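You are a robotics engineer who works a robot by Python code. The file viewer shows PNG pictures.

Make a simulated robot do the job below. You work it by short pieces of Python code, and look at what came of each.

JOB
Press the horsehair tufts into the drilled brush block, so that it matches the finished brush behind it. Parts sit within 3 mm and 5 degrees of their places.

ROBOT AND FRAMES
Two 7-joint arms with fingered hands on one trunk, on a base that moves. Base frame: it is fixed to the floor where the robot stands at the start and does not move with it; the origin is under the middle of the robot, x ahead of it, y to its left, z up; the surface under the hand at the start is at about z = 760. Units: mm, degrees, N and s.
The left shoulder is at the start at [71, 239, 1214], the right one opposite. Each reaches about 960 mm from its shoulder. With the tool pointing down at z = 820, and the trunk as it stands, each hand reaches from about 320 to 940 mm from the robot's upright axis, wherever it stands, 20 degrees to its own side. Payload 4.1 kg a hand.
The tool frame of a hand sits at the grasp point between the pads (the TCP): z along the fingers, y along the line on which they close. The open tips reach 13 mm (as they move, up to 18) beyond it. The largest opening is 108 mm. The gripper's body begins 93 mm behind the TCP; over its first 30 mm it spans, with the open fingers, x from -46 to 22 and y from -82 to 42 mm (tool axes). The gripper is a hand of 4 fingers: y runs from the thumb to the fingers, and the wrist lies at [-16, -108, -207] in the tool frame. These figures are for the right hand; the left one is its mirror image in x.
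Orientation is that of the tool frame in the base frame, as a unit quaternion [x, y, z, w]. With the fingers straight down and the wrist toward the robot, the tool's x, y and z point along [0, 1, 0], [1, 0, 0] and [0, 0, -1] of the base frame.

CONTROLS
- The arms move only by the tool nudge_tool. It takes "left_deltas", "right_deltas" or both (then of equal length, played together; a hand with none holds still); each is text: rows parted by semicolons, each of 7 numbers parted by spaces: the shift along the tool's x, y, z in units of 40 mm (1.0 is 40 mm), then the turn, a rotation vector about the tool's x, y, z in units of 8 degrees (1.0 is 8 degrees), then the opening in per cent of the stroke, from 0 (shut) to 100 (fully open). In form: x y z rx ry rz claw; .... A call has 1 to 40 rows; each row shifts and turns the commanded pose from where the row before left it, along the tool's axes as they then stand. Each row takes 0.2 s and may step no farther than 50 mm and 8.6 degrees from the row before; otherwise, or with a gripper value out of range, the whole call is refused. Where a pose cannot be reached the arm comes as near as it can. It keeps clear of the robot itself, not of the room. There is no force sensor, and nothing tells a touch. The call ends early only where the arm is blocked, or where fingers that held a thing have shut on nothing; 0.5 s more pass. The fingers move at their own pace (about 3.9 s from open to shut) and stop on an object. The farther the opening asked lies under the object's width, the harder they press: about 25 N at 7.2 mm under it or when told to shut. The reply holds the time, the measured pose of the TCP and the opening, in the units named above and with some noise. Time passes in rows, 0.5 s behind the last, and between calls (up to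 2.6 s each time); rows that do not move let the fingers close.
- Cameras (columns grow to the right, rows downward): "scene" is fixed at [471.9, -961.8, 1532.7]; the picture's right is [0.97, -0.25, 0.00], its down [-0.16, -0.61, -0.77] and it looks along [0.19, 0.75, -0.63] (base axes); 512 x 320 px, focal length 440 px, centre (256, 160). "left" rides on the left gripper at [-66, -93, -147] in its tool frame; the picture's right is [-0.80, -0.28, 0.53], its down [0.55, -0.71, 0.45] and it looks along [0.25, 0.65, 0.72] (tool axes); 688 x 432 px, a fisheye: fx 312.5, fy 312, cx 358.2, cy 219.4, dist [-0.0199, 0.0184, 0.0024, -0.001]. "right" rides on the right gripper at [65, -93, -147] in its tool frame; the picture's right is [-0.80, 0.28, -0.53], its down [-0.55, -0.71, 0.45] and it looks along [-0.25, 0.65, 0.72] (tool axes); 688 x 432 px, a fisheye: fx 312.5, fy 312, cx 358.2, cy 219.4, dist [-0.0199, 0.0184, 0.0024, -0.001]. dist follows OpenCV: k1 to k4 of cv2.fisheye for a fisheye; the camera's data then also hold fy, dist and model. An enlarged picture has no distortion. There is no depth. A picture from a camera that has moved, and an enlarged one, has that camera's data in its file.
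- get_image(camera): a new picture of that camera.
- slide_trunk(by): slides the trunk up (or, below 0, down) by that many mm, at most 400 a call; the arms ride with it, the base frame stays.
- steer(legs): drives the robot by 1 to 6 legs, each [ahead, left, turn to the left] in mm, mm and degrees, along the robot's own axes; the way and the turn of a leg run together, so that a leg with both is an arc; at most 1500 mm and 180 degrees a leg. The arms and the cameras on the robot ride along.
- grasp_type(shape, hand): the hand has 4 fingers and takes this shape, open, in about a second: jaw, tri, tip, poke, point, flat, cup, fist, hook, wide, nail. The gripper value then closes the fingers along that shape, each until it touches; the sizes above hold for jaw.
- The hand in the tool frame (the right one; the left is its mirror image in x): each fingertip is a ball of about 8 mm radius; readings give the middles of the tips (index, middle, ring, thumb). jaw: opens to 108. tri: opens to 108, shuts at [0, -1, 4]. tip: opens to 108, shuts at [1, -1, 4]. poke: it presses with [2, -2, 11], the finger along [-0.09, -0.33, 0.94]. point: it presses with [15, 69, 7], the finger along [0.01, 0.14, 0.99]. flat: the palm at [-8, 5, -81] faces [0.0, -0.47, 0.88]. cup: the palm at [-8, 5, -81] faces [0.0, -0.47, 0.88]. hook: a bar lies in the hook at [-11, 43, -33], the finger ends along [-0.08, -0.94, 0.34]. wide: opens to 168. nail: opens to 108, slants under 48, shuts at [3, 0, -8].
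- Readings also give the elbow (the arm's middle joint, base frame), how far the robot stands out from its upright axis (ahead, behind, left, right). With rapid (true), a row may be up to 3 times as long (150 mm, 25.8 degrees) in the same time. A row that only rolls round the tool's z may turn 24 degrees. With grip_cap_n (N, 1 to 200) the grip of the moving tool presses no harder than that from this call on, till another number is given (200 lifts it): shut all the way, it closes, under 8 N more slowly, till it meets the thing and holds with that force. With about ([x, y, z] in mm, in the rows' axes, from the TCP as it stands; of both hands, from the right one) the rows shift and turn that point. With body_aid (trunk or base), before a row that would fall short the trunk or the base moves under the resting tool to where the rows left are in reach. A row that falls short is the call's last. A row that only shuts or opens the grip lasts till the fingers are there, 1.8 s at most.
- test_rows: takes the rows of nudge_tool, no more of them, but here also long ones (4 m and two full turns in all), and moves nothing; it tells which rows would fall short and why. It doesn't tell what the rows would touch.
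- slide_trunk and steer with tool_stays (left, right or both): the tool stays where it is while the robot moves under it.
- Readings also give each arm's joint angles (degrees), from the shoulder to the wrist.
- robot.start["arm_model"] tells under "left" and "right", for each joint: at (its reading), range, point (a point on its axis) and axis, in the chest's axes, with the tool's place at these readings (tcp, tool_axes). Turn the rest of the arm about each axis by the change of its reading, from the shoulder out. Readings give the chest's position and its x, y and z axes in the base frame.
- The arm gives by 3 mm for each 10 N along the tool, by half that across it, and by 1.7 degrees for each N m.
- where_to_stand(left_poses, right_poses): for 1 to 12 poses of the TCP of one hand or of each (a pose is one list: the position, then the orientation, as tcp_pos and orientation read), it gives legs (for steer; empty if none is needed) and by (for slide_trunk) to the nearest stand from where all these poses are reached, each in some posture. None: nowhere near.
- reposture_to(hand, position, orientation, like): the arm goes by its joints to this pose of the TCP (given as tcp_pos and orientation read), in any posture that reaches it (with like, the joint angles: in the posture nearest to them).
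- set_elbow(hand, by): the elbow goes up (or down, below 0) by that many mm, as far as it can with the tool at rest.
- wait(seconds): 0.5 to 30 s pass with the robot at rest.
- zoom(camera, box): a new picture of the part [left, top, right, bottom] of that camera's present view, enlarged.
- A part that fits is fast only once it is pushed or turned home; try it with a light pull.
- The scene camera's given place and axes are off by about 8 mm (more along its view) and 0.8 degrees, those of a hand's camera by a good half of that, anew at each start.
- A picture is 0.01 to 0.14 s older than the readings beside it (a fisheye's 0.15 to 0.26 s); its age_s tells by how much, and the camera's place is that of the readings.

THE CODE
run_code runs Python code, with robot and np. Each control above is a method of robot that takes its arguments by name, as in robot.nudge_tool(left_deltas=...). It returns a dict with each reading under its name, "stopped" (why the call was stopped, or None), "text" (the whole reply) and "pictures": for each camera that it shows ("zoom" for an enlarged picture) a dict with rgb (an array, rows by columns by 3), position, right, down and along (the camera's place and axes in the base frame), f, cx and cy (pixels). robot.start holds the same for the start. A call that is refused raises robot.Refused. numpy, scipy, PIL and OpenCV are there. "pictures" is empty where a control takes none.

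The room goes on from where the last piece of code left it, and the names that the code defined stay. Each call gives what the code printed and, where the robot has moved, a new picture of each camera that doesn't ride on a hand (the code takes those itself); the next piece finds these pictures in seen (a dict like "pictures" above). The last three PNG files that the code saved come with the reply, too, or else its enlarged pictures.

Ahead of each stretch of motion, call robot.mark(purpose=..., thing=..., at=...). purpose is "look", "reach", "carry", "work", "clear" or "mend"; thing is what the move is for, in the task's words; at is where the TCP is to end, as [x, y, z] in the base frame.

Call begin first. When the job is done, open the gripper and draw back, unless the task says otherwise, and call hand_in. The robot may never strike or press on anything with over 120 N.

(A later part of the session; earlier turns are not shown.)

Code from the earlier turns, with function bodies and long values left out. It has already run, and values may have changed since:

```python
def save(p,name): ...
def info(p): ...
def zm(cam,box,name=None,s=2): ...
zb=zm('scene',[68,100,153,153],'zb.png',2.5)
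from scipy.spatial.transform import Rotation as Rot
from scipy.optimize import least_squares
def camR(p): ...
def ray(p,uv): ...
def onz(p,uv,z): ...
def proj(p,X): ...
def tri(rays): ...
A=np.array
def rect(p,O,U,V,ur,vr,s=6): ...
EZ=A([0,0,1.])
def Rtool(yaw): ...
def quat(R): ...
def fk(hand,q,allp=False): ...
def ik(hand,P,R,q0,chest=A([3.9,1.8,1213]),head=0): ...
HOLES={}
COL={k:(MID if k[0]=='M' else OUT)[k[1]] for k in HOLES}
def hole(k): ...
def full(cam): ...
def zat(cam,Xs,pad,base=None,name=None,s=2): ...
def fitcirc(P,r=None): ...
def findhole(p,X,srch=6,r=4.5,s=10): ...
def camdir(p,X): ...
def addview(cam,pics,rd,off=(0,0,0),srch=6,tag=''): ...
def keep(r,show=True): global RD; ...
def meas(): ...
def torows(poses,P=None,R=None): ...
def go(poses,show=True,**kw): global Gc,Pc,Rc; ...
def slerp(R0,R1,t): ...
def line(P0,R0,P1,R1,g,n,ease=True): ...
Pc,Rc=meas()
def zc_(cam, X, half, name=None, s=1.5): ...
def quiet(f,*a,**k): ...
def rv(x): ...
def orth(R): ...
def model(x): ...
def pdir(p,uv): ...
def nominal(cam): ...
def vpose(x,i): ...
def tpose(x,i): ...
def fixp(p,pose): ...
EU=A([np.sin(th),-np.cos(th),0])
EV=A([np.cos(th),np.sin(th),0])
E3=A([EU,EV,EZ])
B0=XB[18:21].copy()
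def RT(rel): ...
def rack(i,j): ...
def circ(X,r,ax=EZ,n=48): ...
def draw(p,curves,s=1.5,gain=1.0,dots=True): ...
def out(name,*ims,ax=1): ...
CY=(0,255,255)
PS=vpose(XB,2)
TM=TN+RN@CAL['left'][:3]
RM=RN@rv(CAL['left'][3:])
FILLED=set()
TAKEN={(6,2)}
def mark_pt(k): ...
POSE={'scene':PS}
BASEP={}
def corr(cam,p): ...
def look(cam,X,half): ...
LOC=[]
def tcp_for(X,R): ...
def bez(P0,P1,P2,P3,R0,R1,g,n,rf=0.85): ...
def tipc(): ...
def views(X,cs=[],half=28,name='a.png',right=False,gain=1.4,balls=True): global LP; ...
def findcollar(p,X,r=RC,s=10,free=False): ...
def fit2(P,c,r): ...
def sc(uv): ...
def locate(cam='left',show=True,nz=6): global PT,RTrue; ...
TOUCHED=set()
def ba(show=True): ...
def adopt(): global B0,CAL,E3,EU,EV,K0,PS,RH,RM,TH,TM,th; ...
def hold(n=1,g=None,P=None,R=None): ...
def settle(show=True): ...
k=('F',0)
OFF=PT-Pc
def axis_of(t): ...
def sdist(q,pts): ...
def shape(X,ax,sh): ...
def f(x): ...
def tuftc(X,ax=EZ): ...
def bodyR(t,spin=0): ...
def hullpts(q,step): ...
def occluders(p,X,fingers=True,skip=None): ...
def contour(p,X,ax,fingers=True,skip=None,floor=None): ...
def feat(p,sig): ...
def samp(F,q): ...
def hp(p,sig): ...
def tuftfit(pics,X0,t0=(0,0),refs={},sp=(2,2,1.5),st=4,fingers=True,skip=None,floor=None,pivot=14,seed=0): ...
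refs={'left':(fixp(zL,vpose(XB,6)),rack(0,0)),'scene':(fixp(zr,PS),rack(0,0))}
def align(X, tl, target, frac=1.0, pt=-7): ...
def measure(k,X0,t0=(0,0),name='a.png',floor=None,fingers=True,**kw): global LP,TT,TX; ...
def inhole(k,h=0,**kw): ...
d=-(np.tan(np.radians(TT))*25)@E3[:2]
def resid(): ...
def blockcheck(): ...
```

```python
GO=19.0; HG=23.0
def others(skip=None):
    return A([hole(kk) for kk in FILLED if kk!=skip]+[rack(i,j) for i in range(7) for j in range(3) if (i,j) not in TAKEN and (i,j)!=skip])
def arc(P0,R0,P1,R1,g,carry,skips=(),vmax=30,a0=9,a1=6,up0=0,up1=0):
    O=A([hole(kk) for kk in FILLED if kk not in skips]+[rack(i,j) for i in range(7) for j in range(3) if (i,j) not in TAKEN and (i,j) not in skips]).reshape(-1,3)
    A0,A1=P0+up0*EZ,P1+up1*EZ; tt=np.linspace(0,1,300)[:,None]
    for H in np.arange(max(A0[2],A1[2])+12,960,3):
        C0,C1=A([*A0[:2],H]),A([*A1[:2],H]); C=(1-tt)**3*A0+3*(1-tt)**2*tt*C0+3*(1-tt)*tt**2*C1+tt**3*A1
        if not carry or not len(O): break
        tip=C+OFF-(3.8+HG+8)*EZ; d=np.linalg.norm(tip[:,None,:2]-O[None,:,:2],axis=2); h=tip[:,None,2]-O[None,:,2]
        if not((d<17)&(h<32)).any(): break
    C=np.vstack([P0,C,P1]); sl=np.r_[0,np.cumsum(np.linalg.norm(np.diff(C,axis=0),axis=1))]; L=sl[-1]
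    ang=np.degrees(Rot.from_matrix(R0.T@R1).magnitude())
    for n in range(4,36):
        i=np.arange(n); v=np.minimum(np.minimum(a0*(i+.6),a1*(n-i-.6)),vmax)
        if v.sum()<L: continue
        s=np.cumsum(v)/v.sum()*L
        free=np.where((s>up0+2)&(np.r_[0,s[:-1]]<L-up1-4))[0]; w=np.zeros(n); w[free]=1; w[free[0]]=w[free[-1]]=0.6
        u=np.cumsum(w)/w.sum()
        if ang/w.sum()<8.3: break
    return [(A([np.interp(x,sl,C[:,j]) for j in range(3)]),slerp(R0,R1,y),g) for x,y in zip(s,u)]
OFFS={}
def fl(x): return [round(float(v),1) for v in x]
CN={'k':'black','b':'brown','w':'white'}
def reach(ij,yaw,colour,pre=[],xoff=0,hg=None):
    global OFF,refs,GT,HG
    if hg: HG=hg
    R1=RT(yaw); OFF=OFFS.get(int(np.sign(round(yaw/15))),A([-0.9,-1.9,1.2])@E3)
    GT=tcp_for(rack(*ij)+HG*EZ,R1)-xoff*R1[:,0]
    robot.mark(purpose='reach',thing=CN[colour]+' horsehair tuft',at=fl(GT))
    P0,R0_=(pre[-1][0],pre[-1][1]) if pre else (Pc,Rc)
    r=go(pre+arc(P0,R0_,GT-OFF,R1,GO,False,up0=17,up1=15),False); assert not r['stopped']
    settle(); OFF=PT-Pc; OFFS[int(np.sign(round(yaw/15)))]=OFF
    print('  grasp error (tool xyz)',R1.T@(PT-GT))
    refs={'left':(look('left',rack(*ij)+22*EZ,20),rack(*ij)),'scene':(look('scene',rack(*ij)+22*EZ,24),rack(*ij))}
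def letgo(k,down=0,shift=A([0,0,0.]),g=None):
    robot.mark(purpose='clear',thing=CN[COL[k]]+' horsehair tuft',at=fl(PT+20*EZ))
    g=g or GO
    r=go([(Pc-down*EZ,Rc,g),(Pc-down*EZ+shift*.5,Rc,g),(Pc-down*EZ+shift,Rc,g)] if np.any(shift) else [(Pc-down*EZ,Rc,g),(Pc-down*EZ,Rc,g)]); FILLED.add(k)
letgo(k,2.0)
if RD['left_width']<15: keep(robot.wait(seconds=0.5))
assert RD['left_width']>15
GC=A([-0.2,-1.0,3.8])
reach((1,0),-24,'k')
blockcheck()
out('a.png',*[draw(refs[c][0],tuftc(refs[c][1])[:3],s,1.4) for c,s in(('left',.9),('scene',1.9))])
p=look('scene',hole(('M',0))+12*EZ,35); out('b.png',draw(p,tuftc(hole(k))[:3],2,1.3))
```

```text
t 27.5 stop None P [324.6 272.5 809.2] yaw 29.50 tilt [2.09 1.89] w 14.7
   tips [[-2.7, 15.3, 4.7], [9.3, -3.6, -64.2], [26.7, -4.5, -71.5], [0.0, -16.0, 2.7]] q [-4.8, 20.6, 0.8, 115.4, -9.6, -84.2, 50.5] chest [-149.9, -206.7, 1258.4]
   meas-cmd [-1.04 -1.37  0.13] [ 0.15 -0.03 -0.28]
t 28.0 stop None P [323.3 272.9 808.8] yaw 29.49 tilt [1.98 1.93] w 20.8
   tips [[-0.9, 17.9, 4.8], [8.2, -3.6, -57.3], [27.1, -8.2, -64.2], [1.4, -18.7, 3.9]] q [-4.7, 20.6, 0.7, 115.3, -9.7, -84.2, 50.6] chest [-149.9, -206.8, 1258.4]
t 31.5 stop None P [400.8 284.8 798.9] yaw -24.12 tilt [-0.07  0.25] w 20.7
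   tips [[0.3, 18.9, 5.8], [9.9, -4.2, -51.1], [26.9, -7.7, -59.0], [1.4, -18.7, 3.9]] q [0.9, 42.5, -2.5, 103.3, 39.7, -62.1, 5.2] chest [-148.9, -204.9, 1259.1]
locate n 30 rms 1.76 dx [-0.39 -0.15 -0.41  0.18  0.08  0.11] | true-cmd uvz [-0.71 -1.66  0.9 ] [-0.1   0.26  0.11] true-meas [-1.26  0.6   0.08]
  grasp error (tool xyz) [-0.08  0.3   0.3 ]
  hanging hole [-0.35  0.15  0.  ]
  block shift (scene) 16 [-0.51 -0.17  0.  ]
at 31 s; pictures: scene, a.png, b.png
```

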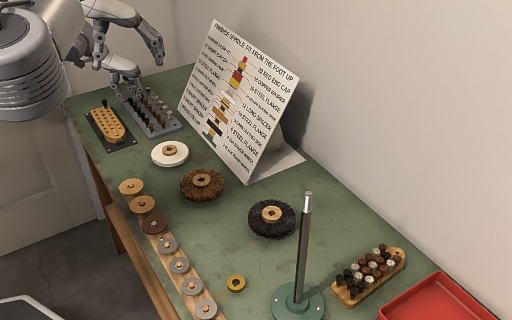

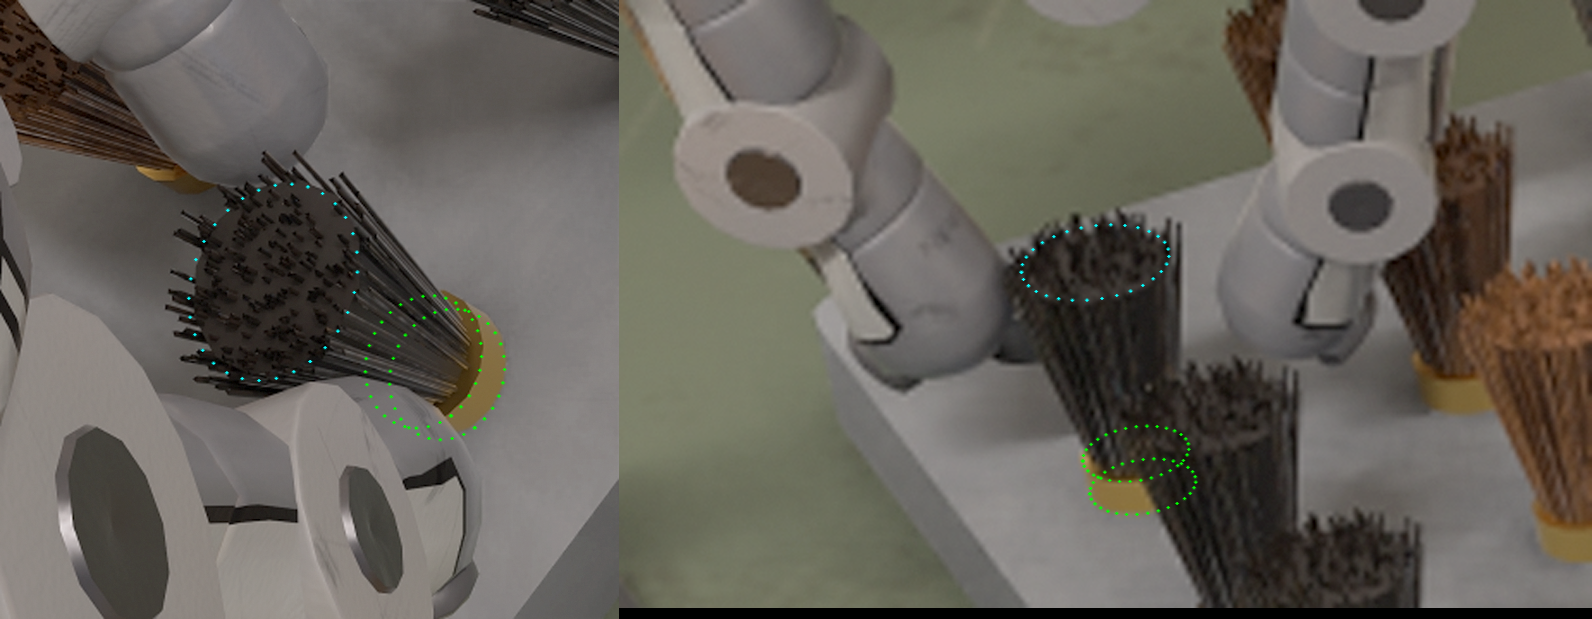

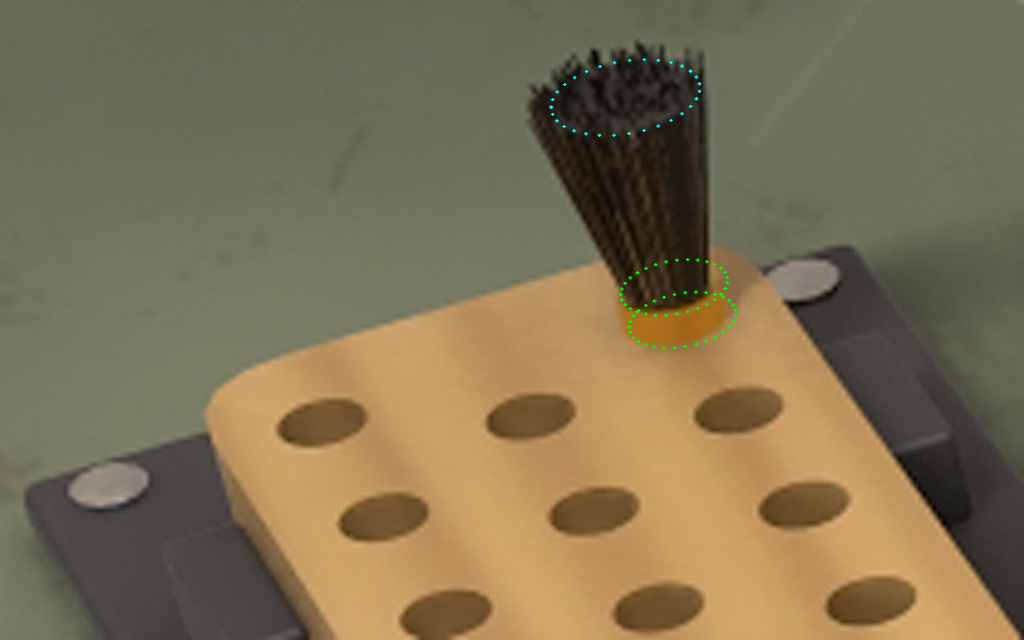

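```python
f=findhole(fixp(zb,PS),B0+156.8*EU,3); print(E3@(f[0]-B0),f[1]); HU=(f[0]-B0)@EU
HOLES[('H',0)]=(HU,0.)
BP=np.zeros(3)
def hole(k,bp=None):
    bp=BP if bp is None else bp; u,v=HOLES[k]; a=np.radians(bp[2]); return B0+(u+bp[0]-a*v)*EU+(v+bp[1]+a*(u-80))*EV
def blockobs(skip=None):
    o={}
    for c in (('M',1),('M',5)):
        ks=[kk for kk in HOLES if kk not in FILLED and kk not in o and kk!=skip]
        if c==('M',1) and min(HOLES[kk][0] for kk in ks)>70: continue
        p=look('scene',hole(c),34)
        for kk in ks:
            q=proj(p,hole(kk))[0]
            if 30<q[0]<480 and 20<q[1]<300:
                f=findhole(p,hole(kk),3.5)
                if f and abs(f[1]-4.45)<.2 and f[2]<.15: o[kk]=f[0]
    return o
def blockpose(skip=None,show=True):
    global BP
    o=blockobs(skip); b0=BP.copy()
    s=least_squares(lambda x:np.r_[np.concatenate([(hole(kk,x)-X)[:2]/.08 for kk,X in o.items()]+[[]]),(x-b0)/[.5,.5,.2]],b0,loss='soft_l1'); BP=s.x
    if show: print('  block pose',BP,'n',len(o),'rms %.2f'%np.std(s.fun))
    return o
def grab(ij,k,cap=14,hover=3.0,lat=A([0,0,0.])):
    global OFF,XB0
    TOUCHED.add(ij); e=GT-PT; e[2]=0; pre=[]
    P0=Pc.copy()
    if np.linalg.norm(e)>0.6: P0=Pc+e; pre=[(P0,Rc,GO)]
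    XB0=RTrue.T@(rack(*ij)+0.7*EZ-(PT+P0-Pc))
    r=go(pre+[(P0,Rc,0)],grip_cap_n=cap); assert not r['stopped'] and 6<RD['left_width']<14
    T=hole(k)+(8+hover)*EZ+lat-RTrue@XB0
    robot.mark(purpose='carry',thing=CN[COL[k]]+' horsehair tuft',at=fl(T-(hover+2)*EZ))
    r=go(arc(Pc,Rc,T-OFF,Rc,0,True,skips=(ij,),a0=6,up0=13,up1=8),False); assert not r['stopped']
    TAKEN.add(ij); settle()
    measure(k,PT+RTrue@XB0)
blockpose(); locate(); print(Rc.T@(PT-GT)); OFF=PT-Pc
refs['left']=(fixp(refs['left'][0],POSE['left']),refs['left'][1])
k=('M',0); grab((1,0),k)
settle(); measure(k,TX,TT,name='b.png');
```

```text
[157.04   0.01   0.  ] 4.320487553794612
  block pose [-0.57 -0.24  0.2 ] n 20 rms 0.91
locate n 30 rms 0.37 dx [-1.27  0.57 -0.68  0.06 -0.11  0.05] | true-cmd uvz [-1.13 -1.89  0.83] [0.04 0.09 0.05] true-meas [-1.68  0.37  0.01]
[ 0.21 -0.09  0.37]
t 32.8 stop None P [400.8 285.  799. ] yaw -24.12 tilt [-0.07  0.25] w 9.0
   tips [[-3.3, 11.6, 4.9], [10.6, -2.8, -56.3], [27.2, -8.0, -65.1], [0.6, -12.8, 3.0]] q [0.9, 42.5, -2.5, 103.3, 39.6, -62.1, 5.2] chest [-148.9, -204.9, 1259.1]
   meas-cmd [-1.99 -1.01  0.93] [0.25 0.07 0.1 ]
t 36.2 stop None P [312.3 257.6 821. ] yaw -24.12 tilt [-0.07  0.25] w 8.3
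   tips [[-3.2, 12.1, 5.0], [8.9, -3.1, -62.6], [26.6, -3.7, -70.9], [0.6, -12.8, 3.0]] q [-12.6, 41.8, 1.8, 120.9, 36.4, -65.7, 9.8] chest [-150.2, -205.3, 1259.4]
locate n 29 rms 0.40 dx [-1.42  1.51  0.16 -0.07 -0.03 -0.03] | true-cmd uvz [-1.61 -1.58  0.82] [0.02 0.14 0.06] true-meas [-1.45 -1.23  0.23]
  tuft base [ 0.6  -0.64 11.22] tilt [0.99 3.65] spin -9.5 scores [1.01 0.43 1.26 0.5 ] tip [ 0.46 -1.15  3.24] in tool [-1.84 -1.33 25.5 ]
t 36.7 stop None P [312.3 257.6 821. ] yaw -24.12 tilt [-0.07  0.25] w 9.2
   tips [[-3.2, 12.1, 5.0], [8.9, -3.1, -62.6], [26.6, -3.7, -70.9], [0.6, -12.8, 3.0]] q [-12.6, 41.8, 1.8, 120.9, 36.4, -65.7, 9.8] chest [-150.1, -205.3, 1259.4]
locate n 29 rms 0.37 dx [-1.54  1.54  0.15 -0.07 -0.07 -0.04] | true-cmd uvz [-1.52 -1.64  0.86] [0.05 0.12 0.05] true-meas [-1.36 -1.29  0.27]
  tuft base [ 1.02 -0.89 11.41] tilt [1.   3.88] spin -11.4 scores [1.04 0.43 1.24 0.51] tip [ 0.88 -1.43  3.43] in tool [-2.23 -1.39 25.35]
at 37 s; pictures: scene, a.png, b.png
```

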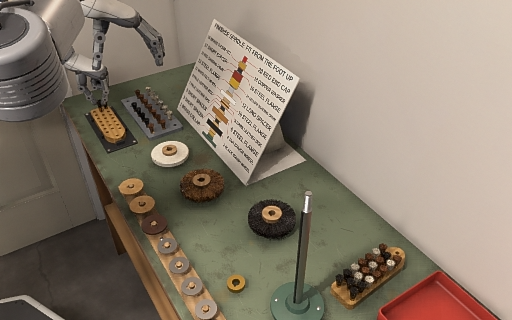

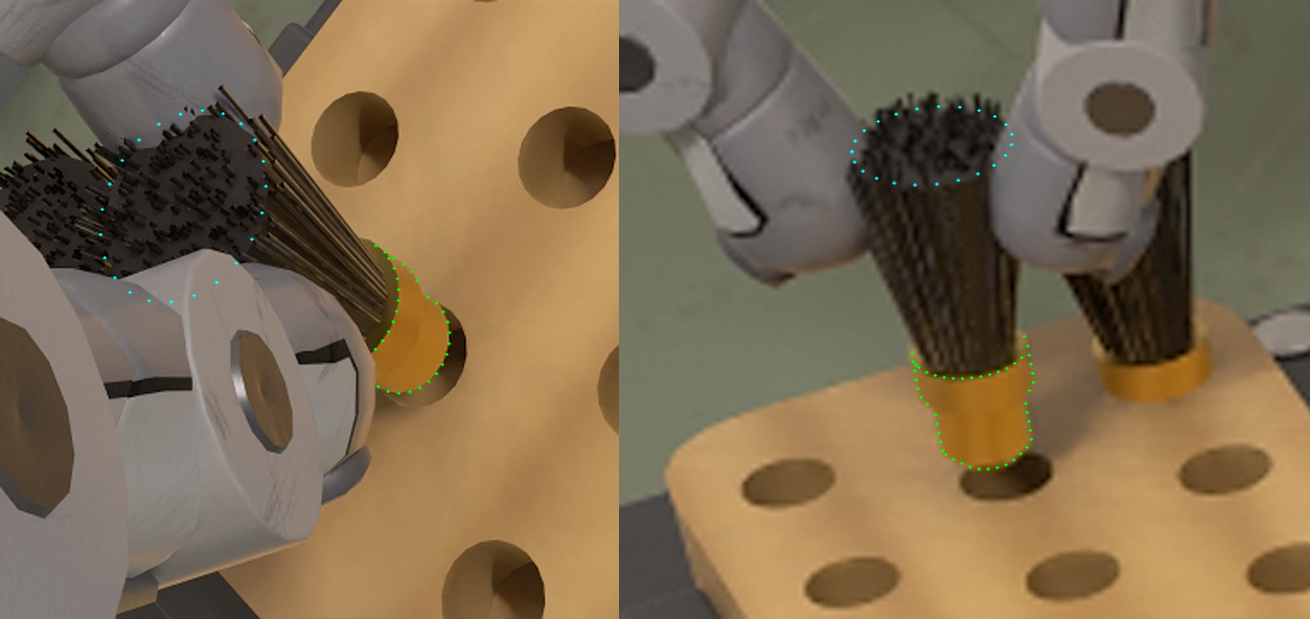

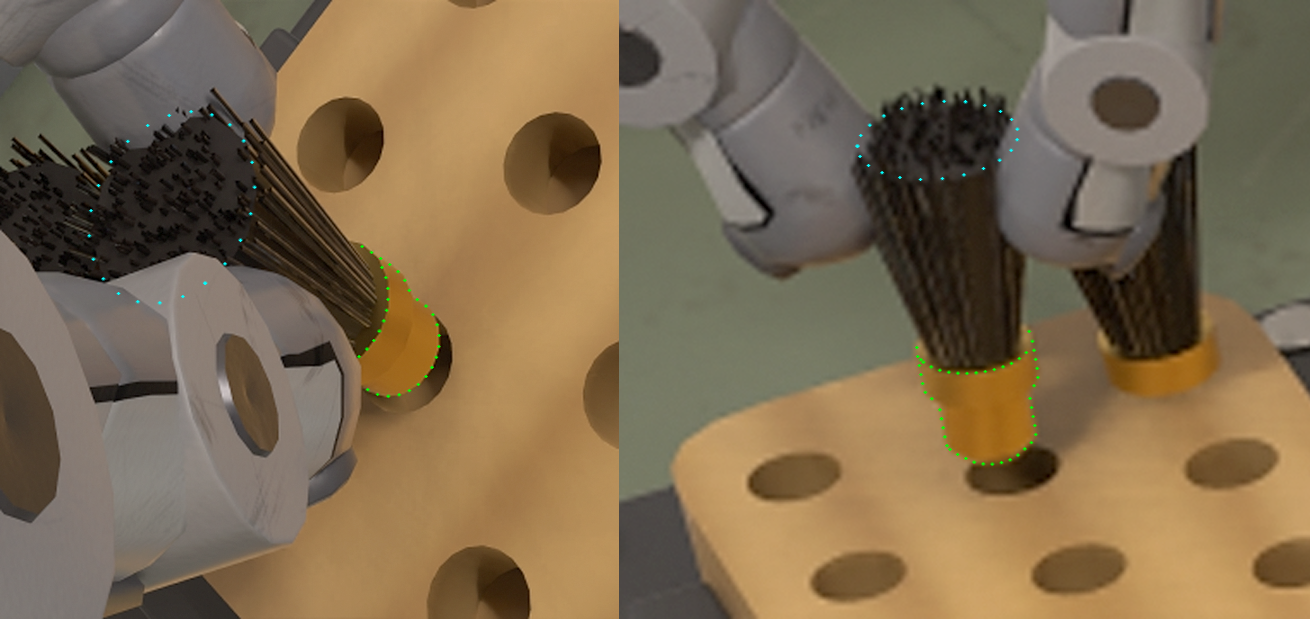

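```python
def press(k,xmean=None,over=6.5,lat=A([0,0,0.])):
    X=TX.copy()
    if xmean is not None: X=X+RTrue[:,0]*(xmean-(RTrue.T@(TX-PT))[0])
    T,R1=align(X,TT,hole(k)); h0=(TX-hole(k))[2]
    robot.mark(purpose='work',thing=CN[COL[k]]+' horsehair tuft',at=fl(T+PT-Pc))
    hs=[min(h0-.5,9.8),8.4,6.5,4,1,-2,-4.6,-over]
    r=go([(T+h*EZ+lat*np.clip((4-h)/8,0,1),R1,0) for h in hs],False); assert not r['stopped']
    settle(); return inhole(k,1)
press(k,-1.7);
```

```text
t 39.3 stop None P [310.9 256.5 807.7] yaw -24.23 tilt [4.06 0.1 ] w 9.8
   tips [[-3.0, 11.2, 4.8], [8.9, -3.1, -62.6], [26.6, -3.7, -70.9], [0.6, -12.8, 3.0]] q [-14.9, 39.3, 2.1, 119.8, 34.3, -59.3, 7.2] chest [-150.6, -206.1, 1258.7]
locate n 25 rms 0.48 dx [-1.    0.93  0.01 -0.17 -0.15 -0.04] | true-cmd uvz [-1.59 -0.9   5.97] [ 0.19 -0.27 -0.06] true-meas [-3.04  0.07  0.82]
  tuft base [ 0.01  0.13 -0.2 ] tilt [0.76 0.26] spin -11.7 scores [0.85 0.46 1.06 0.48] tip [-0.1  0.1 -8.2] in tool [-1.88 -1.94 24.12]
at 39 s; pictures: scene, a.png
```

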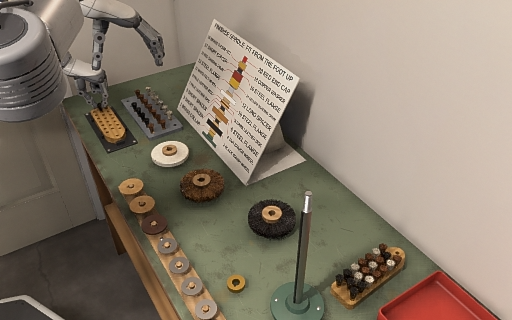

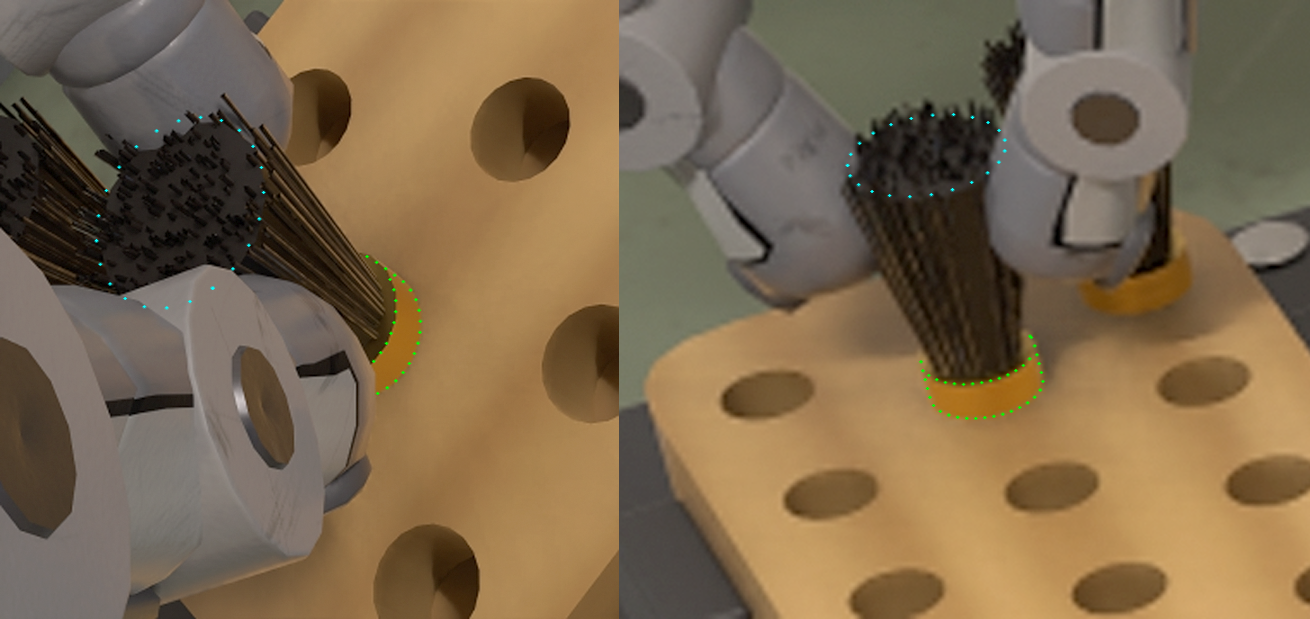

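```python
def pull(k,net=0.9):
    o0=blockobs(k); p0=look('scene',hole(k)+8*EZ,24)
    X0,t0,_,_=tuftfit({'scene':p0},hole(k),refs=refs,floor=B0[2],sp=(.02,.4,1.5),pivot=0,st=1,skip=k)
    up=(PT-Pc)[2]+net
    r=go([(Pc+up*.6*EZ,Rc,0),(Pc+up*EZ,Rc,0)],False); keep(robot.wait(seconds=0.5),False)
    o1=blockobs(k); p1=look('scene',hole(k)+8*EZ,24)
    X1,t1,_,_=tuftfit({'scene':p1},hole(k)+.7*EZ,refs=refs,floor=B0[2],sp=(.02,.4,1.5),pivot=0,st=1,skip=k)
    d=hole(k)-PS[0]; hz=d[:2]/np.linalg.norm(d[:2]); tn=-d[2]/np.linalg.norm(d[:2])
    ks=[kk for kk in o0 if kk in o1]; dz=A([(o1[kk]-o0[kk])[:2]@hz*tn for kk in ks]); uv=A([HOLES[kk] for kk in ks]).reshape(-1,2)-HOLES[k]
    M=np.vstack([np.c_[np.ones(len(ks)),uv],[[0,2,0],[0,0,3]]]); c=np.linalg.lstsq(M,np.r_[dz,0,0],rcond=None)[0]
    print('  PULL: tuft rose %.2f, block there rose %.2f (n=%d)'%((X1-X0)[2],c[0],len(ks)))
    global PULLP; PULLP=(p0,p1)
    return (X1-X0)[2],c[0]
def letgo(k,down=0.9,shift=A([0,0,0.]),g=None):
    robot.mark(purpose='clear',thing=CN[COL[k]]+' horsehair tuft',at=fl(PT+20*EZ))
    g=g or GO; P=Pc-down*EZ
    r=go([(P,Rc,0),(P,Rc,g)]); FILLED.add(k)
    if RD['left_width']<14: keep(robot.wait(seconds=0.5))
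    assert RD['left_width']>14
def reach(ij,yaw,colour,pre=[],xoff=0,hg=None):
    global OFF,refs,GT,HG
    if hg: HG=hg
    R1=RT(yaw); OFF=A([-1.05,-1.8,1.0])@E3
    GT=tcp_for(rack(*ij)+HG*EZ,R1)-xoff*R1[:,0]
    robot.mark(purpose='reach',thing=CN[colour]+' horsehair tuft',at=fl(GT))
    P0,R0_=(pre[-1][0],pre[-1][1]) if pre else (Pc,Rc)
    r=go(pre+arc(P0,R0_,GT-OFF,R1,GO,False,up0=17 if not pre else 6,up1=15),False); assert not r['stopped']
    keep(robot.wait(seconds=0.5)); blockpose(); locate(); OFF=PT-Pc
    print('  grasp error (tool xyz)',R1.T@(PT-GT))
    refs={'left':(look('left',rack(*ij)+22*EZ,20),rack(*ij)),'scene':(look('scene',rack(*ij)+22*EZ,24),rack(*ij))}
    p=look('scene',np.mean([hole(kk) for kk in FILLED],0)+12*EZ,30+1.5*len(FILLED))
    out('b.png',draw(refs['left'][0],tuftc(rack(*ij))[:3],.9,1.4),draw(p,[(circ(hole(kk)+27*EZ,7.4,n=20),CY) for kk in FILLED],1.935,1.3))
a,b=pull(k); assert a-b<0.4 and b>0.2
letgo(k,max(b,0.3))
reach((2,0),24,'k')
```

```text
PULL: tuft rose 0.00, block there rose -0.06 (n=19)
Traceback (most recent call last):
  File "code42", line 34, in <module>
    a,b=pull(k); assert a-b<0.4 and b>0.2
                        ^^^^^^^^^^^^^^^^^
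AssertionError
at 41 s; pictures: scene, 326_zoom.png, 327_zoom.png, 328_zoom.png
```

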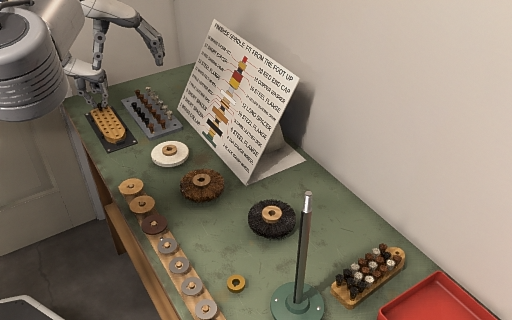

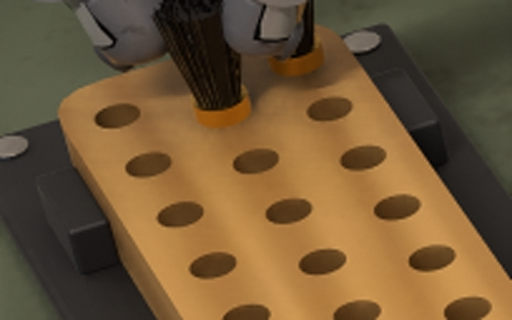

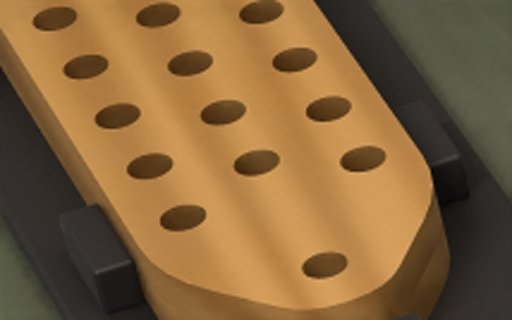

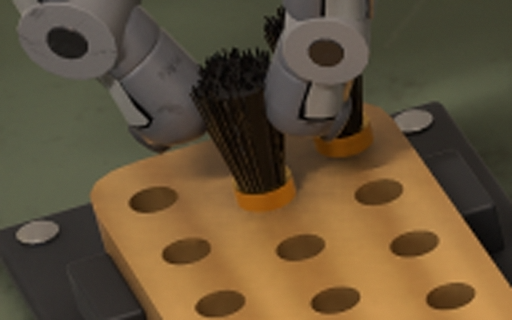

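```python
keep(RD); locate(); inhole(k,0);
```

```text
t 40.7 stop None P [310.2 256.1 811. ] yaw -24.23 tilt [3.98 0.02] w 9.7
   tips [[-3.2, 10.3, 3.8], [8.9, -3.1, -62.6], [26.6, -3.7, -70.9], [0.6, -12.8, 3.0]] q [-14.9, 39.4, 2.1, 120.3, 34.2, -59.8, 7.6] chest [-149.9, -204.3, 1259.9]
locate n 26 rms 2.33 dx [-0.56  3.94 -1.7  -0.67 -0.26 -0.41] | true-cmd uvz [-1.57 -0.41 -0.7 ] [-0.1  -0.81 -0.32] true-meas [-3.18  1.35 -2.28]
  tuft base [ 0.1   0.15 -0.17] tilt [ 0.6 -0.4] spin -12.5 scores [0.84 0.44 1.06 0.42] tip [ 0.02  0.21 -8.17] in tool [-1.87 -2.33 24.28]
at 41 s; pictures: a.png
```

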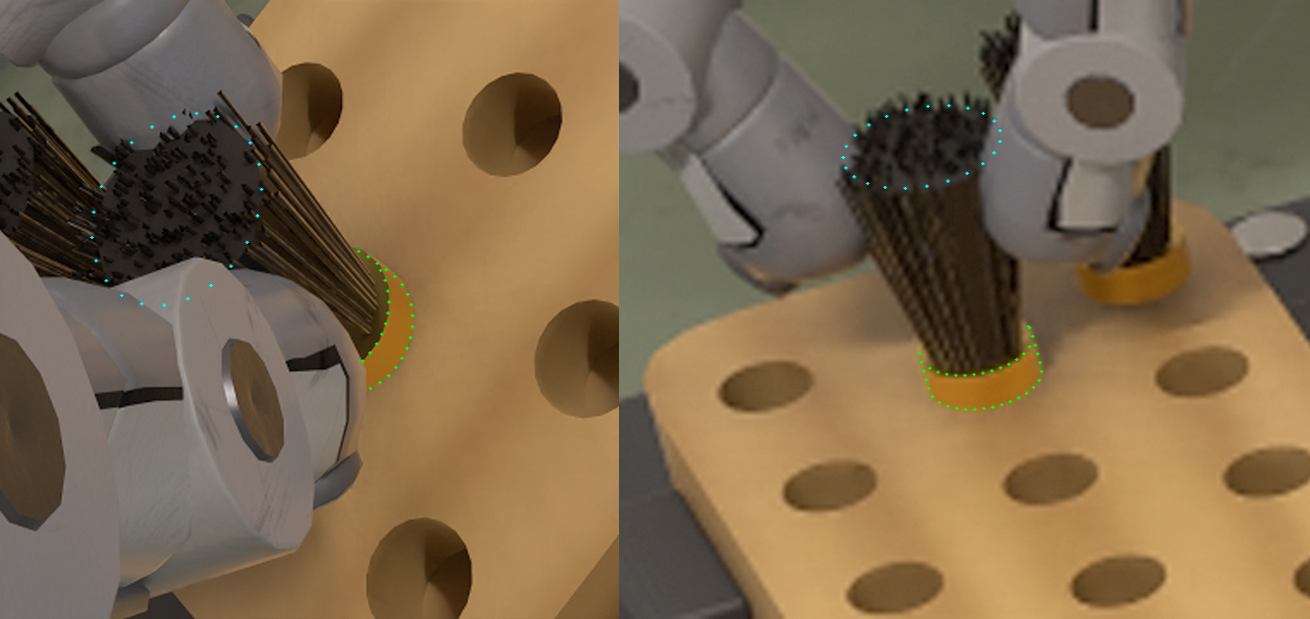

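```python
def joint(k,show=True):
    L=LOC[-1]; p0,R0_=corr('left',BASEP['left']); ob=L['obs']; so=blockobs(k); c=hole(k)
    def pt(kk,x): return mark_pt(kk) if kk[0]=='R' else c+x[6:9]@E3+rv(x[9:12]@E3)@(hole(kk)-c)
    def f(x):
        r=[x[:3]/1.5,x[3:6]/.1,x[6:9]/[.7,.7,2],x[9:]/[1,1,.4]]
        cc=(A([pt(kk,x) for kk in ob])-p0-x[:3])@(rv(x[3:6])@R0_); d=A(list(ob.values())); r.append(((cc-d*np.linalg.norm(cc,axis=1)[:,None])/.04).ravel())
        for kk,X in so.items():
            d=X-PS[0]; d/=np.linalg.norm(d); r.append(np.cross(pt(kk,x)-X,d)/.05)
        return np.concatenate(r)
    s=least_squares(f,np.zeros(12),loss='soft_l1',f_scale=2); x=s.x; sd=np.sqrt(np.diag(np.linalg.inv(s.jac.T@s.jac)))
    global PT,RTrue
    POSE['left']=(p0+x[:3],rv(x[3:6])@R0_); RTrue=POSE['left'][1]@RM.T; PT=POSE['left'][0]-RTrue@TM
    if show: print('  block at tuft',x[6:9],'rot',x[9:],'sd z %.2f'%sd[8],'rms %.2f'%np.std(s.fun[12:]),'cam dx',x[:6],'true-cmd',E3@(PT-Pc))
    return x[6:9]@E3
dB=joint(k)
measure(k,hole(k)+dB,floor=B0[2]+dB[2],sp=(.1,.1,1),pivot=0,st=2,name=None);
```

```text
block at tuft [ 1.34 -0.34  0.55] rot [0.31 0.19 0.02] sd z 0.04 rms 0.71 cam dx [-0.42 -0.18 -0.46 -0.   -0.1   0.02] true-cmd [-0.05 -1.54  0.87]
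  tuft base [ 1.34 -0.26  0.47] tilt [ 1.02 -0.25] spin -12.0 scores [0.88 0.42 1.01 0.46] tip [ 1.2  -0.22 -7.53] in tool [-1.6  -1.76 25.24]
at 41 s; pictures: 338_zoom.png, 339_zoom.png, 340_zoom.png
```

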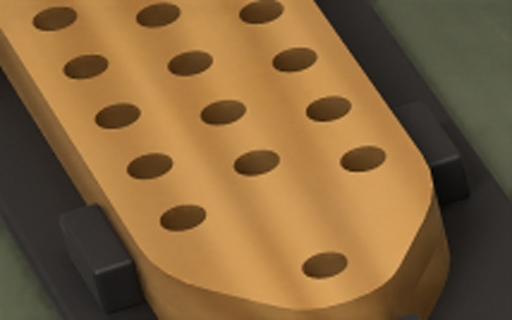

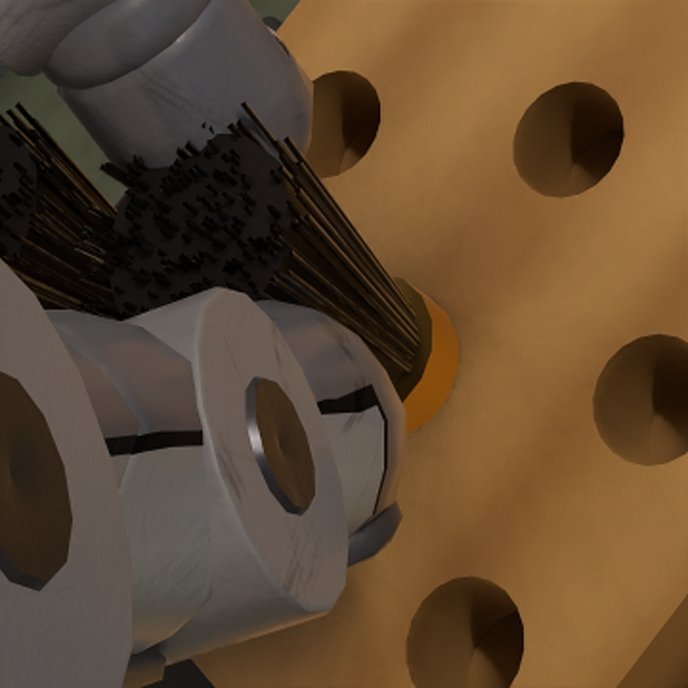

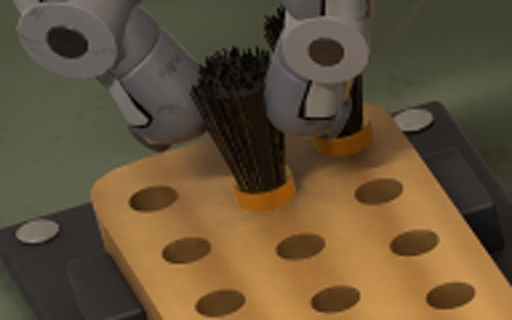

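```python
def pull(k,net=1.0):
    up=(PT-Pc)[2]+net
    r=go([(Pc+up*.6*EZ,Rc,0),(Pc+up*EZ,Rc,0)],False); settle(False)
    dB=joint(k); X,t=measure(k,hole(k)+dB,floor=B0[2]+dB[2],sp=(.1,.1,1),pivot=0,st=2,name=None)
    print('  PULL: tuft rose %.2f, block there rose %.2f'%((X-hole(k))[2],dB[2]))
    return (X-hole(k))[2],dB[2]
def grab(ij,k,cap=14,hover=3.0,lat=A([0,0,0.]),yaw=None,pretilt=3.7):
    global OFF,XB0
    TOUCHED.add(ij); e=GT-PT; e[2]=0; pre=[]
    P0=Pc.copy()
    if np.linalg.norm(e)>0.7: P0=Pc+e; pre=[(P0,Rc,GO)]
    XB0=RTrue.T@(rack(*ij)-(PT+P0-Pc)); print('  base in tool before grip',XB0); XB0=XB0+[-1.1,-.5,-1.0]
    r=go(pre+[(P0,Rc,0)],grip_cap_n=cap); assert not r['stopped'] and 6<RD['left_width']<14
    R1=(Rc if yaw is None else RT(yaw))@rv([-pretilt,0,0])
    T=hole(k)+(8+hover)*EZ+lat-R1@XB0
    robot.mark(purpose='carry',thing=CN[COL[k]]+' horsehair tuft',at=fl(T-(hover+2)*EZ))
    r=go(arc(Pc,Rc,T-OFF,R1,0,True,skips=(ij,),a0=6,up0=13,up1=8),False); assert not r['stopped']
    TAKEN.add(ij); settle()
    a=RTrue@rv([pretilt,0,0])@[0,0,-1]
    measure(k,PT+RTrue@XB0,np.degrees(E3[:2]@a))
print((RT(-24)@rv([-3.7,0,0]))[:,2]*57.3)
letgo(k,0.6)
reach((2,0),24,'k')
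assert np.abs(PT-GT).max()<1.5
k=('N',0); grab((2,0),k)
```

```text
[  3.67  -0.41 -57.18]
t 42.4 stop None P [309.8 256.3 810.7] yaw -24.23 tilt [3.98 0.02] w 18.9
   tips [[-0.9, 18.2, 5.0], [9.1, -3.5, -54.8], [27.0, -7.3, -62.9], [1.1, -18.4, 3.3]] q [-14.9, 39.4, 2.1, 120.3, 34.3, -59.8, 7.5] chest [-150.1, -204.5, 1259.9]
   meas-cmd [-1.59 -1.87  1.88] [-0.2   0.02  0.01]
t 45.7 stop None P [412.2 252.1 798.8] yaw 23.68 tilt [ 0.06 -0.15] w 19.6
   tips [[-0.3, 18.1, 4.8], [9.0, -3.9, -50.7], [27.2, -6.5, -60.2], [0.9, -19.2, 2.6]] q [6.9, 21.3, -1.6, 102.3, -5.1, -82.2, 47.3] chest [-149.1, -206.3, 1258.6]
  block pose [ 0.51 -0.23  0.4 ] n 19 rms 0.86
locate n 27 rms 0.45 dx [ 0.32  1.32 -0.18  0.12 -0.08 -0.05] | true-cmd uvz [-0.31 -1.62  0.66] [ 0.04 -0.11 -0.02] true-meas [-2.15 -0.62  0.13]
  grasp error (tool xyz) [-0.75 -0.14  0.34]
  base in tool before grip [-0.15 -0.99 26.46]
t 47.2 stop None P [411.3 254.9 800. ] yaw 23.68 tilt [ 0.06 -0.15] w 10.8
   tips [[-0.9, 11.6, 4.3], [8.8, -4.0, -56.9], [27.3, -7.8, -65.4], [0.6, -13.3, 3.3]] q [6.9, 21.4, -1.5, 102.4, -4.9, -82.2, 47.2] chest [-149.2, -206.3, 1258.6]
   meas-cmd [-0.92  0.1   1.73] [-0.15 -0.06 -0.1 ]
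t 50.6 stop None P [287.9 260.7 820.9] yaw 23.63 tilt [2.57 2.36] w 11.1
   tips [[-0.9, 11.6, 4.3], [9.6, -2.4, -62.4], [26.4, -3.8, -70.6], [-0.2, -13.3, 2.1]] q [-10.6, 19.8, 1.4, 123.1, -8.1, -83.0, 44.7] chest [-149.2, -205.9, 1258.2]
locate n 31 rms 0.38 dx [ 0.49  0.5  -0.27  0.09 -0.14  0.07] | true-cmd uvz [-0.69 -2.12  0.67] [-0.17  0.12 -0.1 ] true-meas [-1.39 -0.17  0.13]
  tuft base [-0.36 -1.52 10.87] tilt [ 0.62 -0.36] spin 4.0 scores [0.93 0.55 1.22 0.51] tip [-0.44 -1.47  2.87] in tool [-0.93 -2.4  25.54]
at 51 s; pictures: scene, b.png, a.png
```

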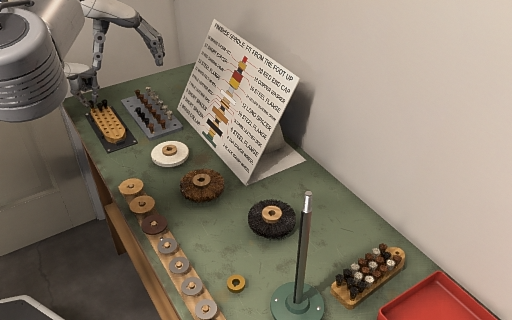

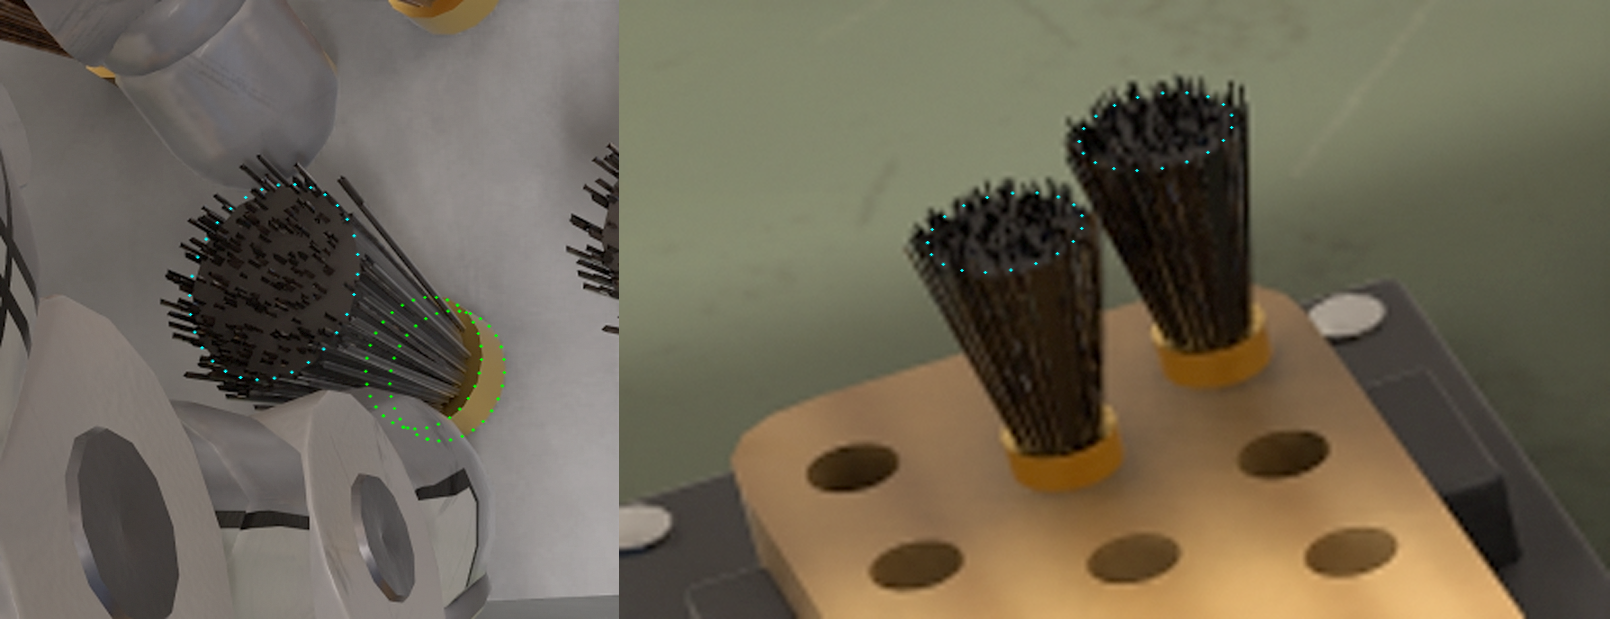

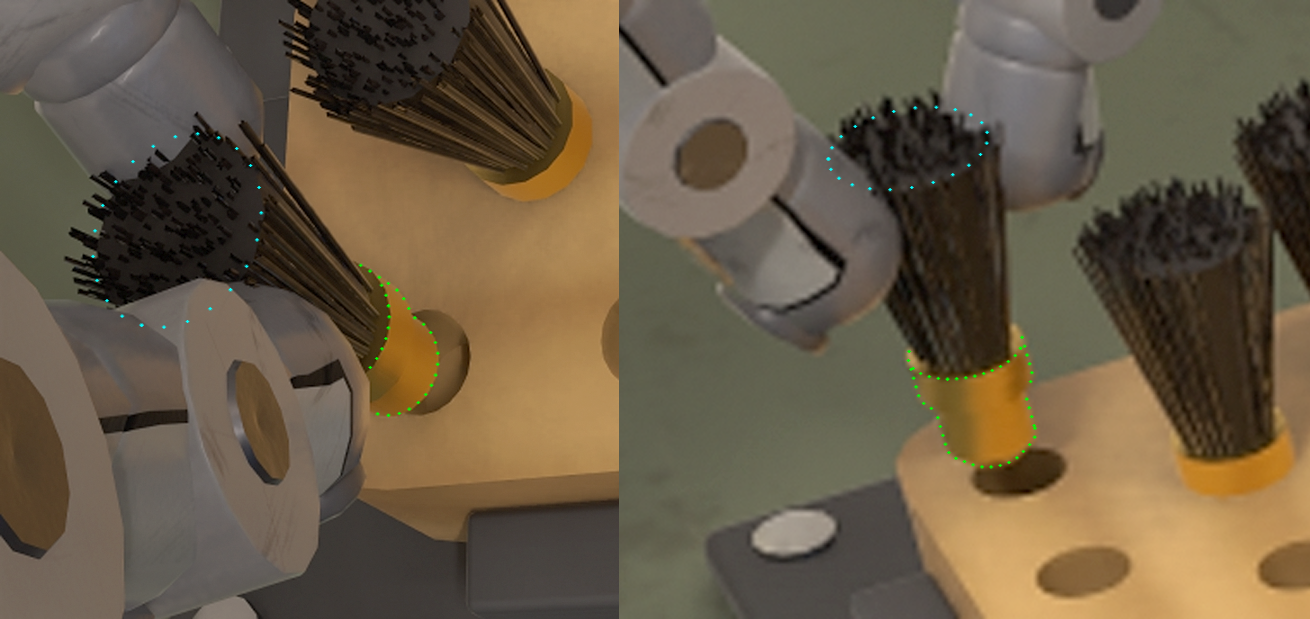

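```python
def finish(k,xm=None,**kw):
    x=(RTrue.T@(TX-PT))[0]; xm=XB0[0] if xm is None else xm
    X,t=press(k,0.6*x+0.4*xm,**kw); h=(X-hole(k))[2]
    assert h<0.5 and np.hypot(*t)<2.5, 'not seated'
    import shutil; shutil.copy('a.png','c.png')
    check(k)
def check(k):
    a,b=pull(k); assert a-b<0.35 and (b>0.15 or (PT-Pc)[2]<0.2), 'pull unclear'
    letgo(k,max(b,0.3))
def fetch(kk,ij,yaw,xoff=0,hg=23.0,**kw):
    global k
    assert COL[kk]==('b' if ij==(6,0) else 'kbw'[ij[1]]) and ij not in TAKEN and kk not in FILLED
    reach(ij,yaw,COL[kk],xoff=xoff,hg=hg); assert np.abs(PT-GT).max()<1.8
    k=kk; grab(ij,k,**kw)
finish(k)
fetch(('F',1),(3,0),26)
```

```text
t 53.2 stop None P [290.5 261.3 808.5] yaw 23.65 tilt [2.95 1.81] w 11.0
   tips [[-0.9, 11.6, 4.3], [9.6, -2.4, -62.4], [26.4, -3.8, -70.6], [-0.2, -13.3, 2.1]] q [-11.0, 19.2, 1.6, 121.2, -8.0, -80.2, 45.0] chest [-150.7, -205.9, 1258.5]
locate n 30 rms 1.19 dx [-0.19  1.46 -0.75 -0.07 -0.16 -0.03] | true-cmd uvz [-0.45 -2.05  5.77] [ 0.61 -0.06 -0.09] true-meas [-1.4  -1.14  0.24]
  tuft base [-0.    0.29 -0.11] tilt [ 0.3  -0.41] spin 3.9 scores [0.73 0.5  0.96 0.41] tip [-0.05  0.35 -8.11] in tool [-0.73 -2.3  24.25]
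  block at tuft [-0.03  0.33  0.37] rot [ 0.04  0.14 -0.15] sd z 0.05 rms 0.68 cam dx [-0.01  0.47 -1.31 -0.03 -0.18 -0.05] true-cmd [-0.45 -1.83  0.81]
  tuft base [-0.02  0.39  0.39] tilt [ 0.39 -0.61] spin 4.0 scores [0.78 0.53 1.07 0.49] tip [-0.07  0.47 -7.61] in tool [-0.73 -2.36 25.57]
  PULL: tuft rose 0.39, block there rose 0.37
t 56.3 stop None P [289.4 260.9 810.5] yaw 23.65 tilt [2.7 1.8] w 21.5
   tips [[-0.6, 18.1, 4.0], [9.0, -3.7, -56.9], [27.7, -5.3, -63.5], [0.8, -19.2, 2.7]] q [-10.9, 19.3, 1.6, 121.6, -7.8, -80.9, 44.8] chest [-150.1, -204.9, 1258.1]
   meas-cmd [-1.68 -1.58  1.13] [ 0.05 -0.08 -0.16]
t 59.4 stop None P [421.1 220.7 798.9] yaw 25.68 tilt [-0.2  -0.17] w 21.6
   tips [[-0.6, 18.1, 4.0], [8.7, -5.2, -50.5], [27.5, -8.0, -59.5], [0.8, -19.2, 2.7]] q [8.9, 17.9, -3.7, 101.6, -9.6, -84.8, 50.1] chest [-149.3, -206.5, 1259.6]
  block pose [ 0.33 -0.23  0.33] n 18 rms 0.73
locate n 10 rms 0.37 dx [ 0.17  0.75  0.01  0.05  0.04 -0.01] | true-cmd uvz [-0.33 -1.99  0.88] [-0.14 -0.12  0.01] true-meas [-0.81  0.    0.25]
  grasp error (tool xyz) [-0.57 -0.48  0.12]
  base in tool before grip [-0.18 -0.92 26.68]
t 60.9 stop None P [421.4 220.7 798.5] yaw 25.68 tilt [-0.2  -0.17] w 9.3
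   tips [[-1.1, 11.0, 4.8], [9.6, -3.8, -56.5], [26.2, -8.5, -65.4], [0.6, -13.9, 3.1]] q [8.8, 18.0, -3.7, 101.6, -9.6, -84.7, 50.1] chest [-149.3, -206.4, 1259.6]
   meas-cmd [-1.4  -1.81  0.23] [-0.17  0.2  -0.1 ]
t 63.9 stop None P [330.8 252.4 820.9] yaw 25.63 tilt [2.62 2.61] w 9.0
   tips [[-4.1, 10.6, 5.7], [8.4, -3.4, -64.1], [27.4, -3.5, -70.6], [-0.1, -13.8, 2.2]] q [-4.4, 19.5, -0.7, 117.7, -10.5, -84.7, 47.6] chest [-150.1, -206.5, 1259.7]
locate n 27 rms 0.38 dx [ 0.46  0.59  0.02  0.01 -0.13  0.03] | true-cmd uvz [-0.57 -2.2   0.57] [ 0.08  0.13 -0.03] true-meas [-1.5  -1.19  0.02]
  tuft base [ 0.93  0.14 10.88] tilt [-0.81 -0.31] spin -3.2 scores [1.   0.37 1.09 0.35] tip [1.05 0.18 2.88] in tool [-2.53 -1.66 25.48]
at 64 s; pictures: scene, c.png, b.png, a.png
```

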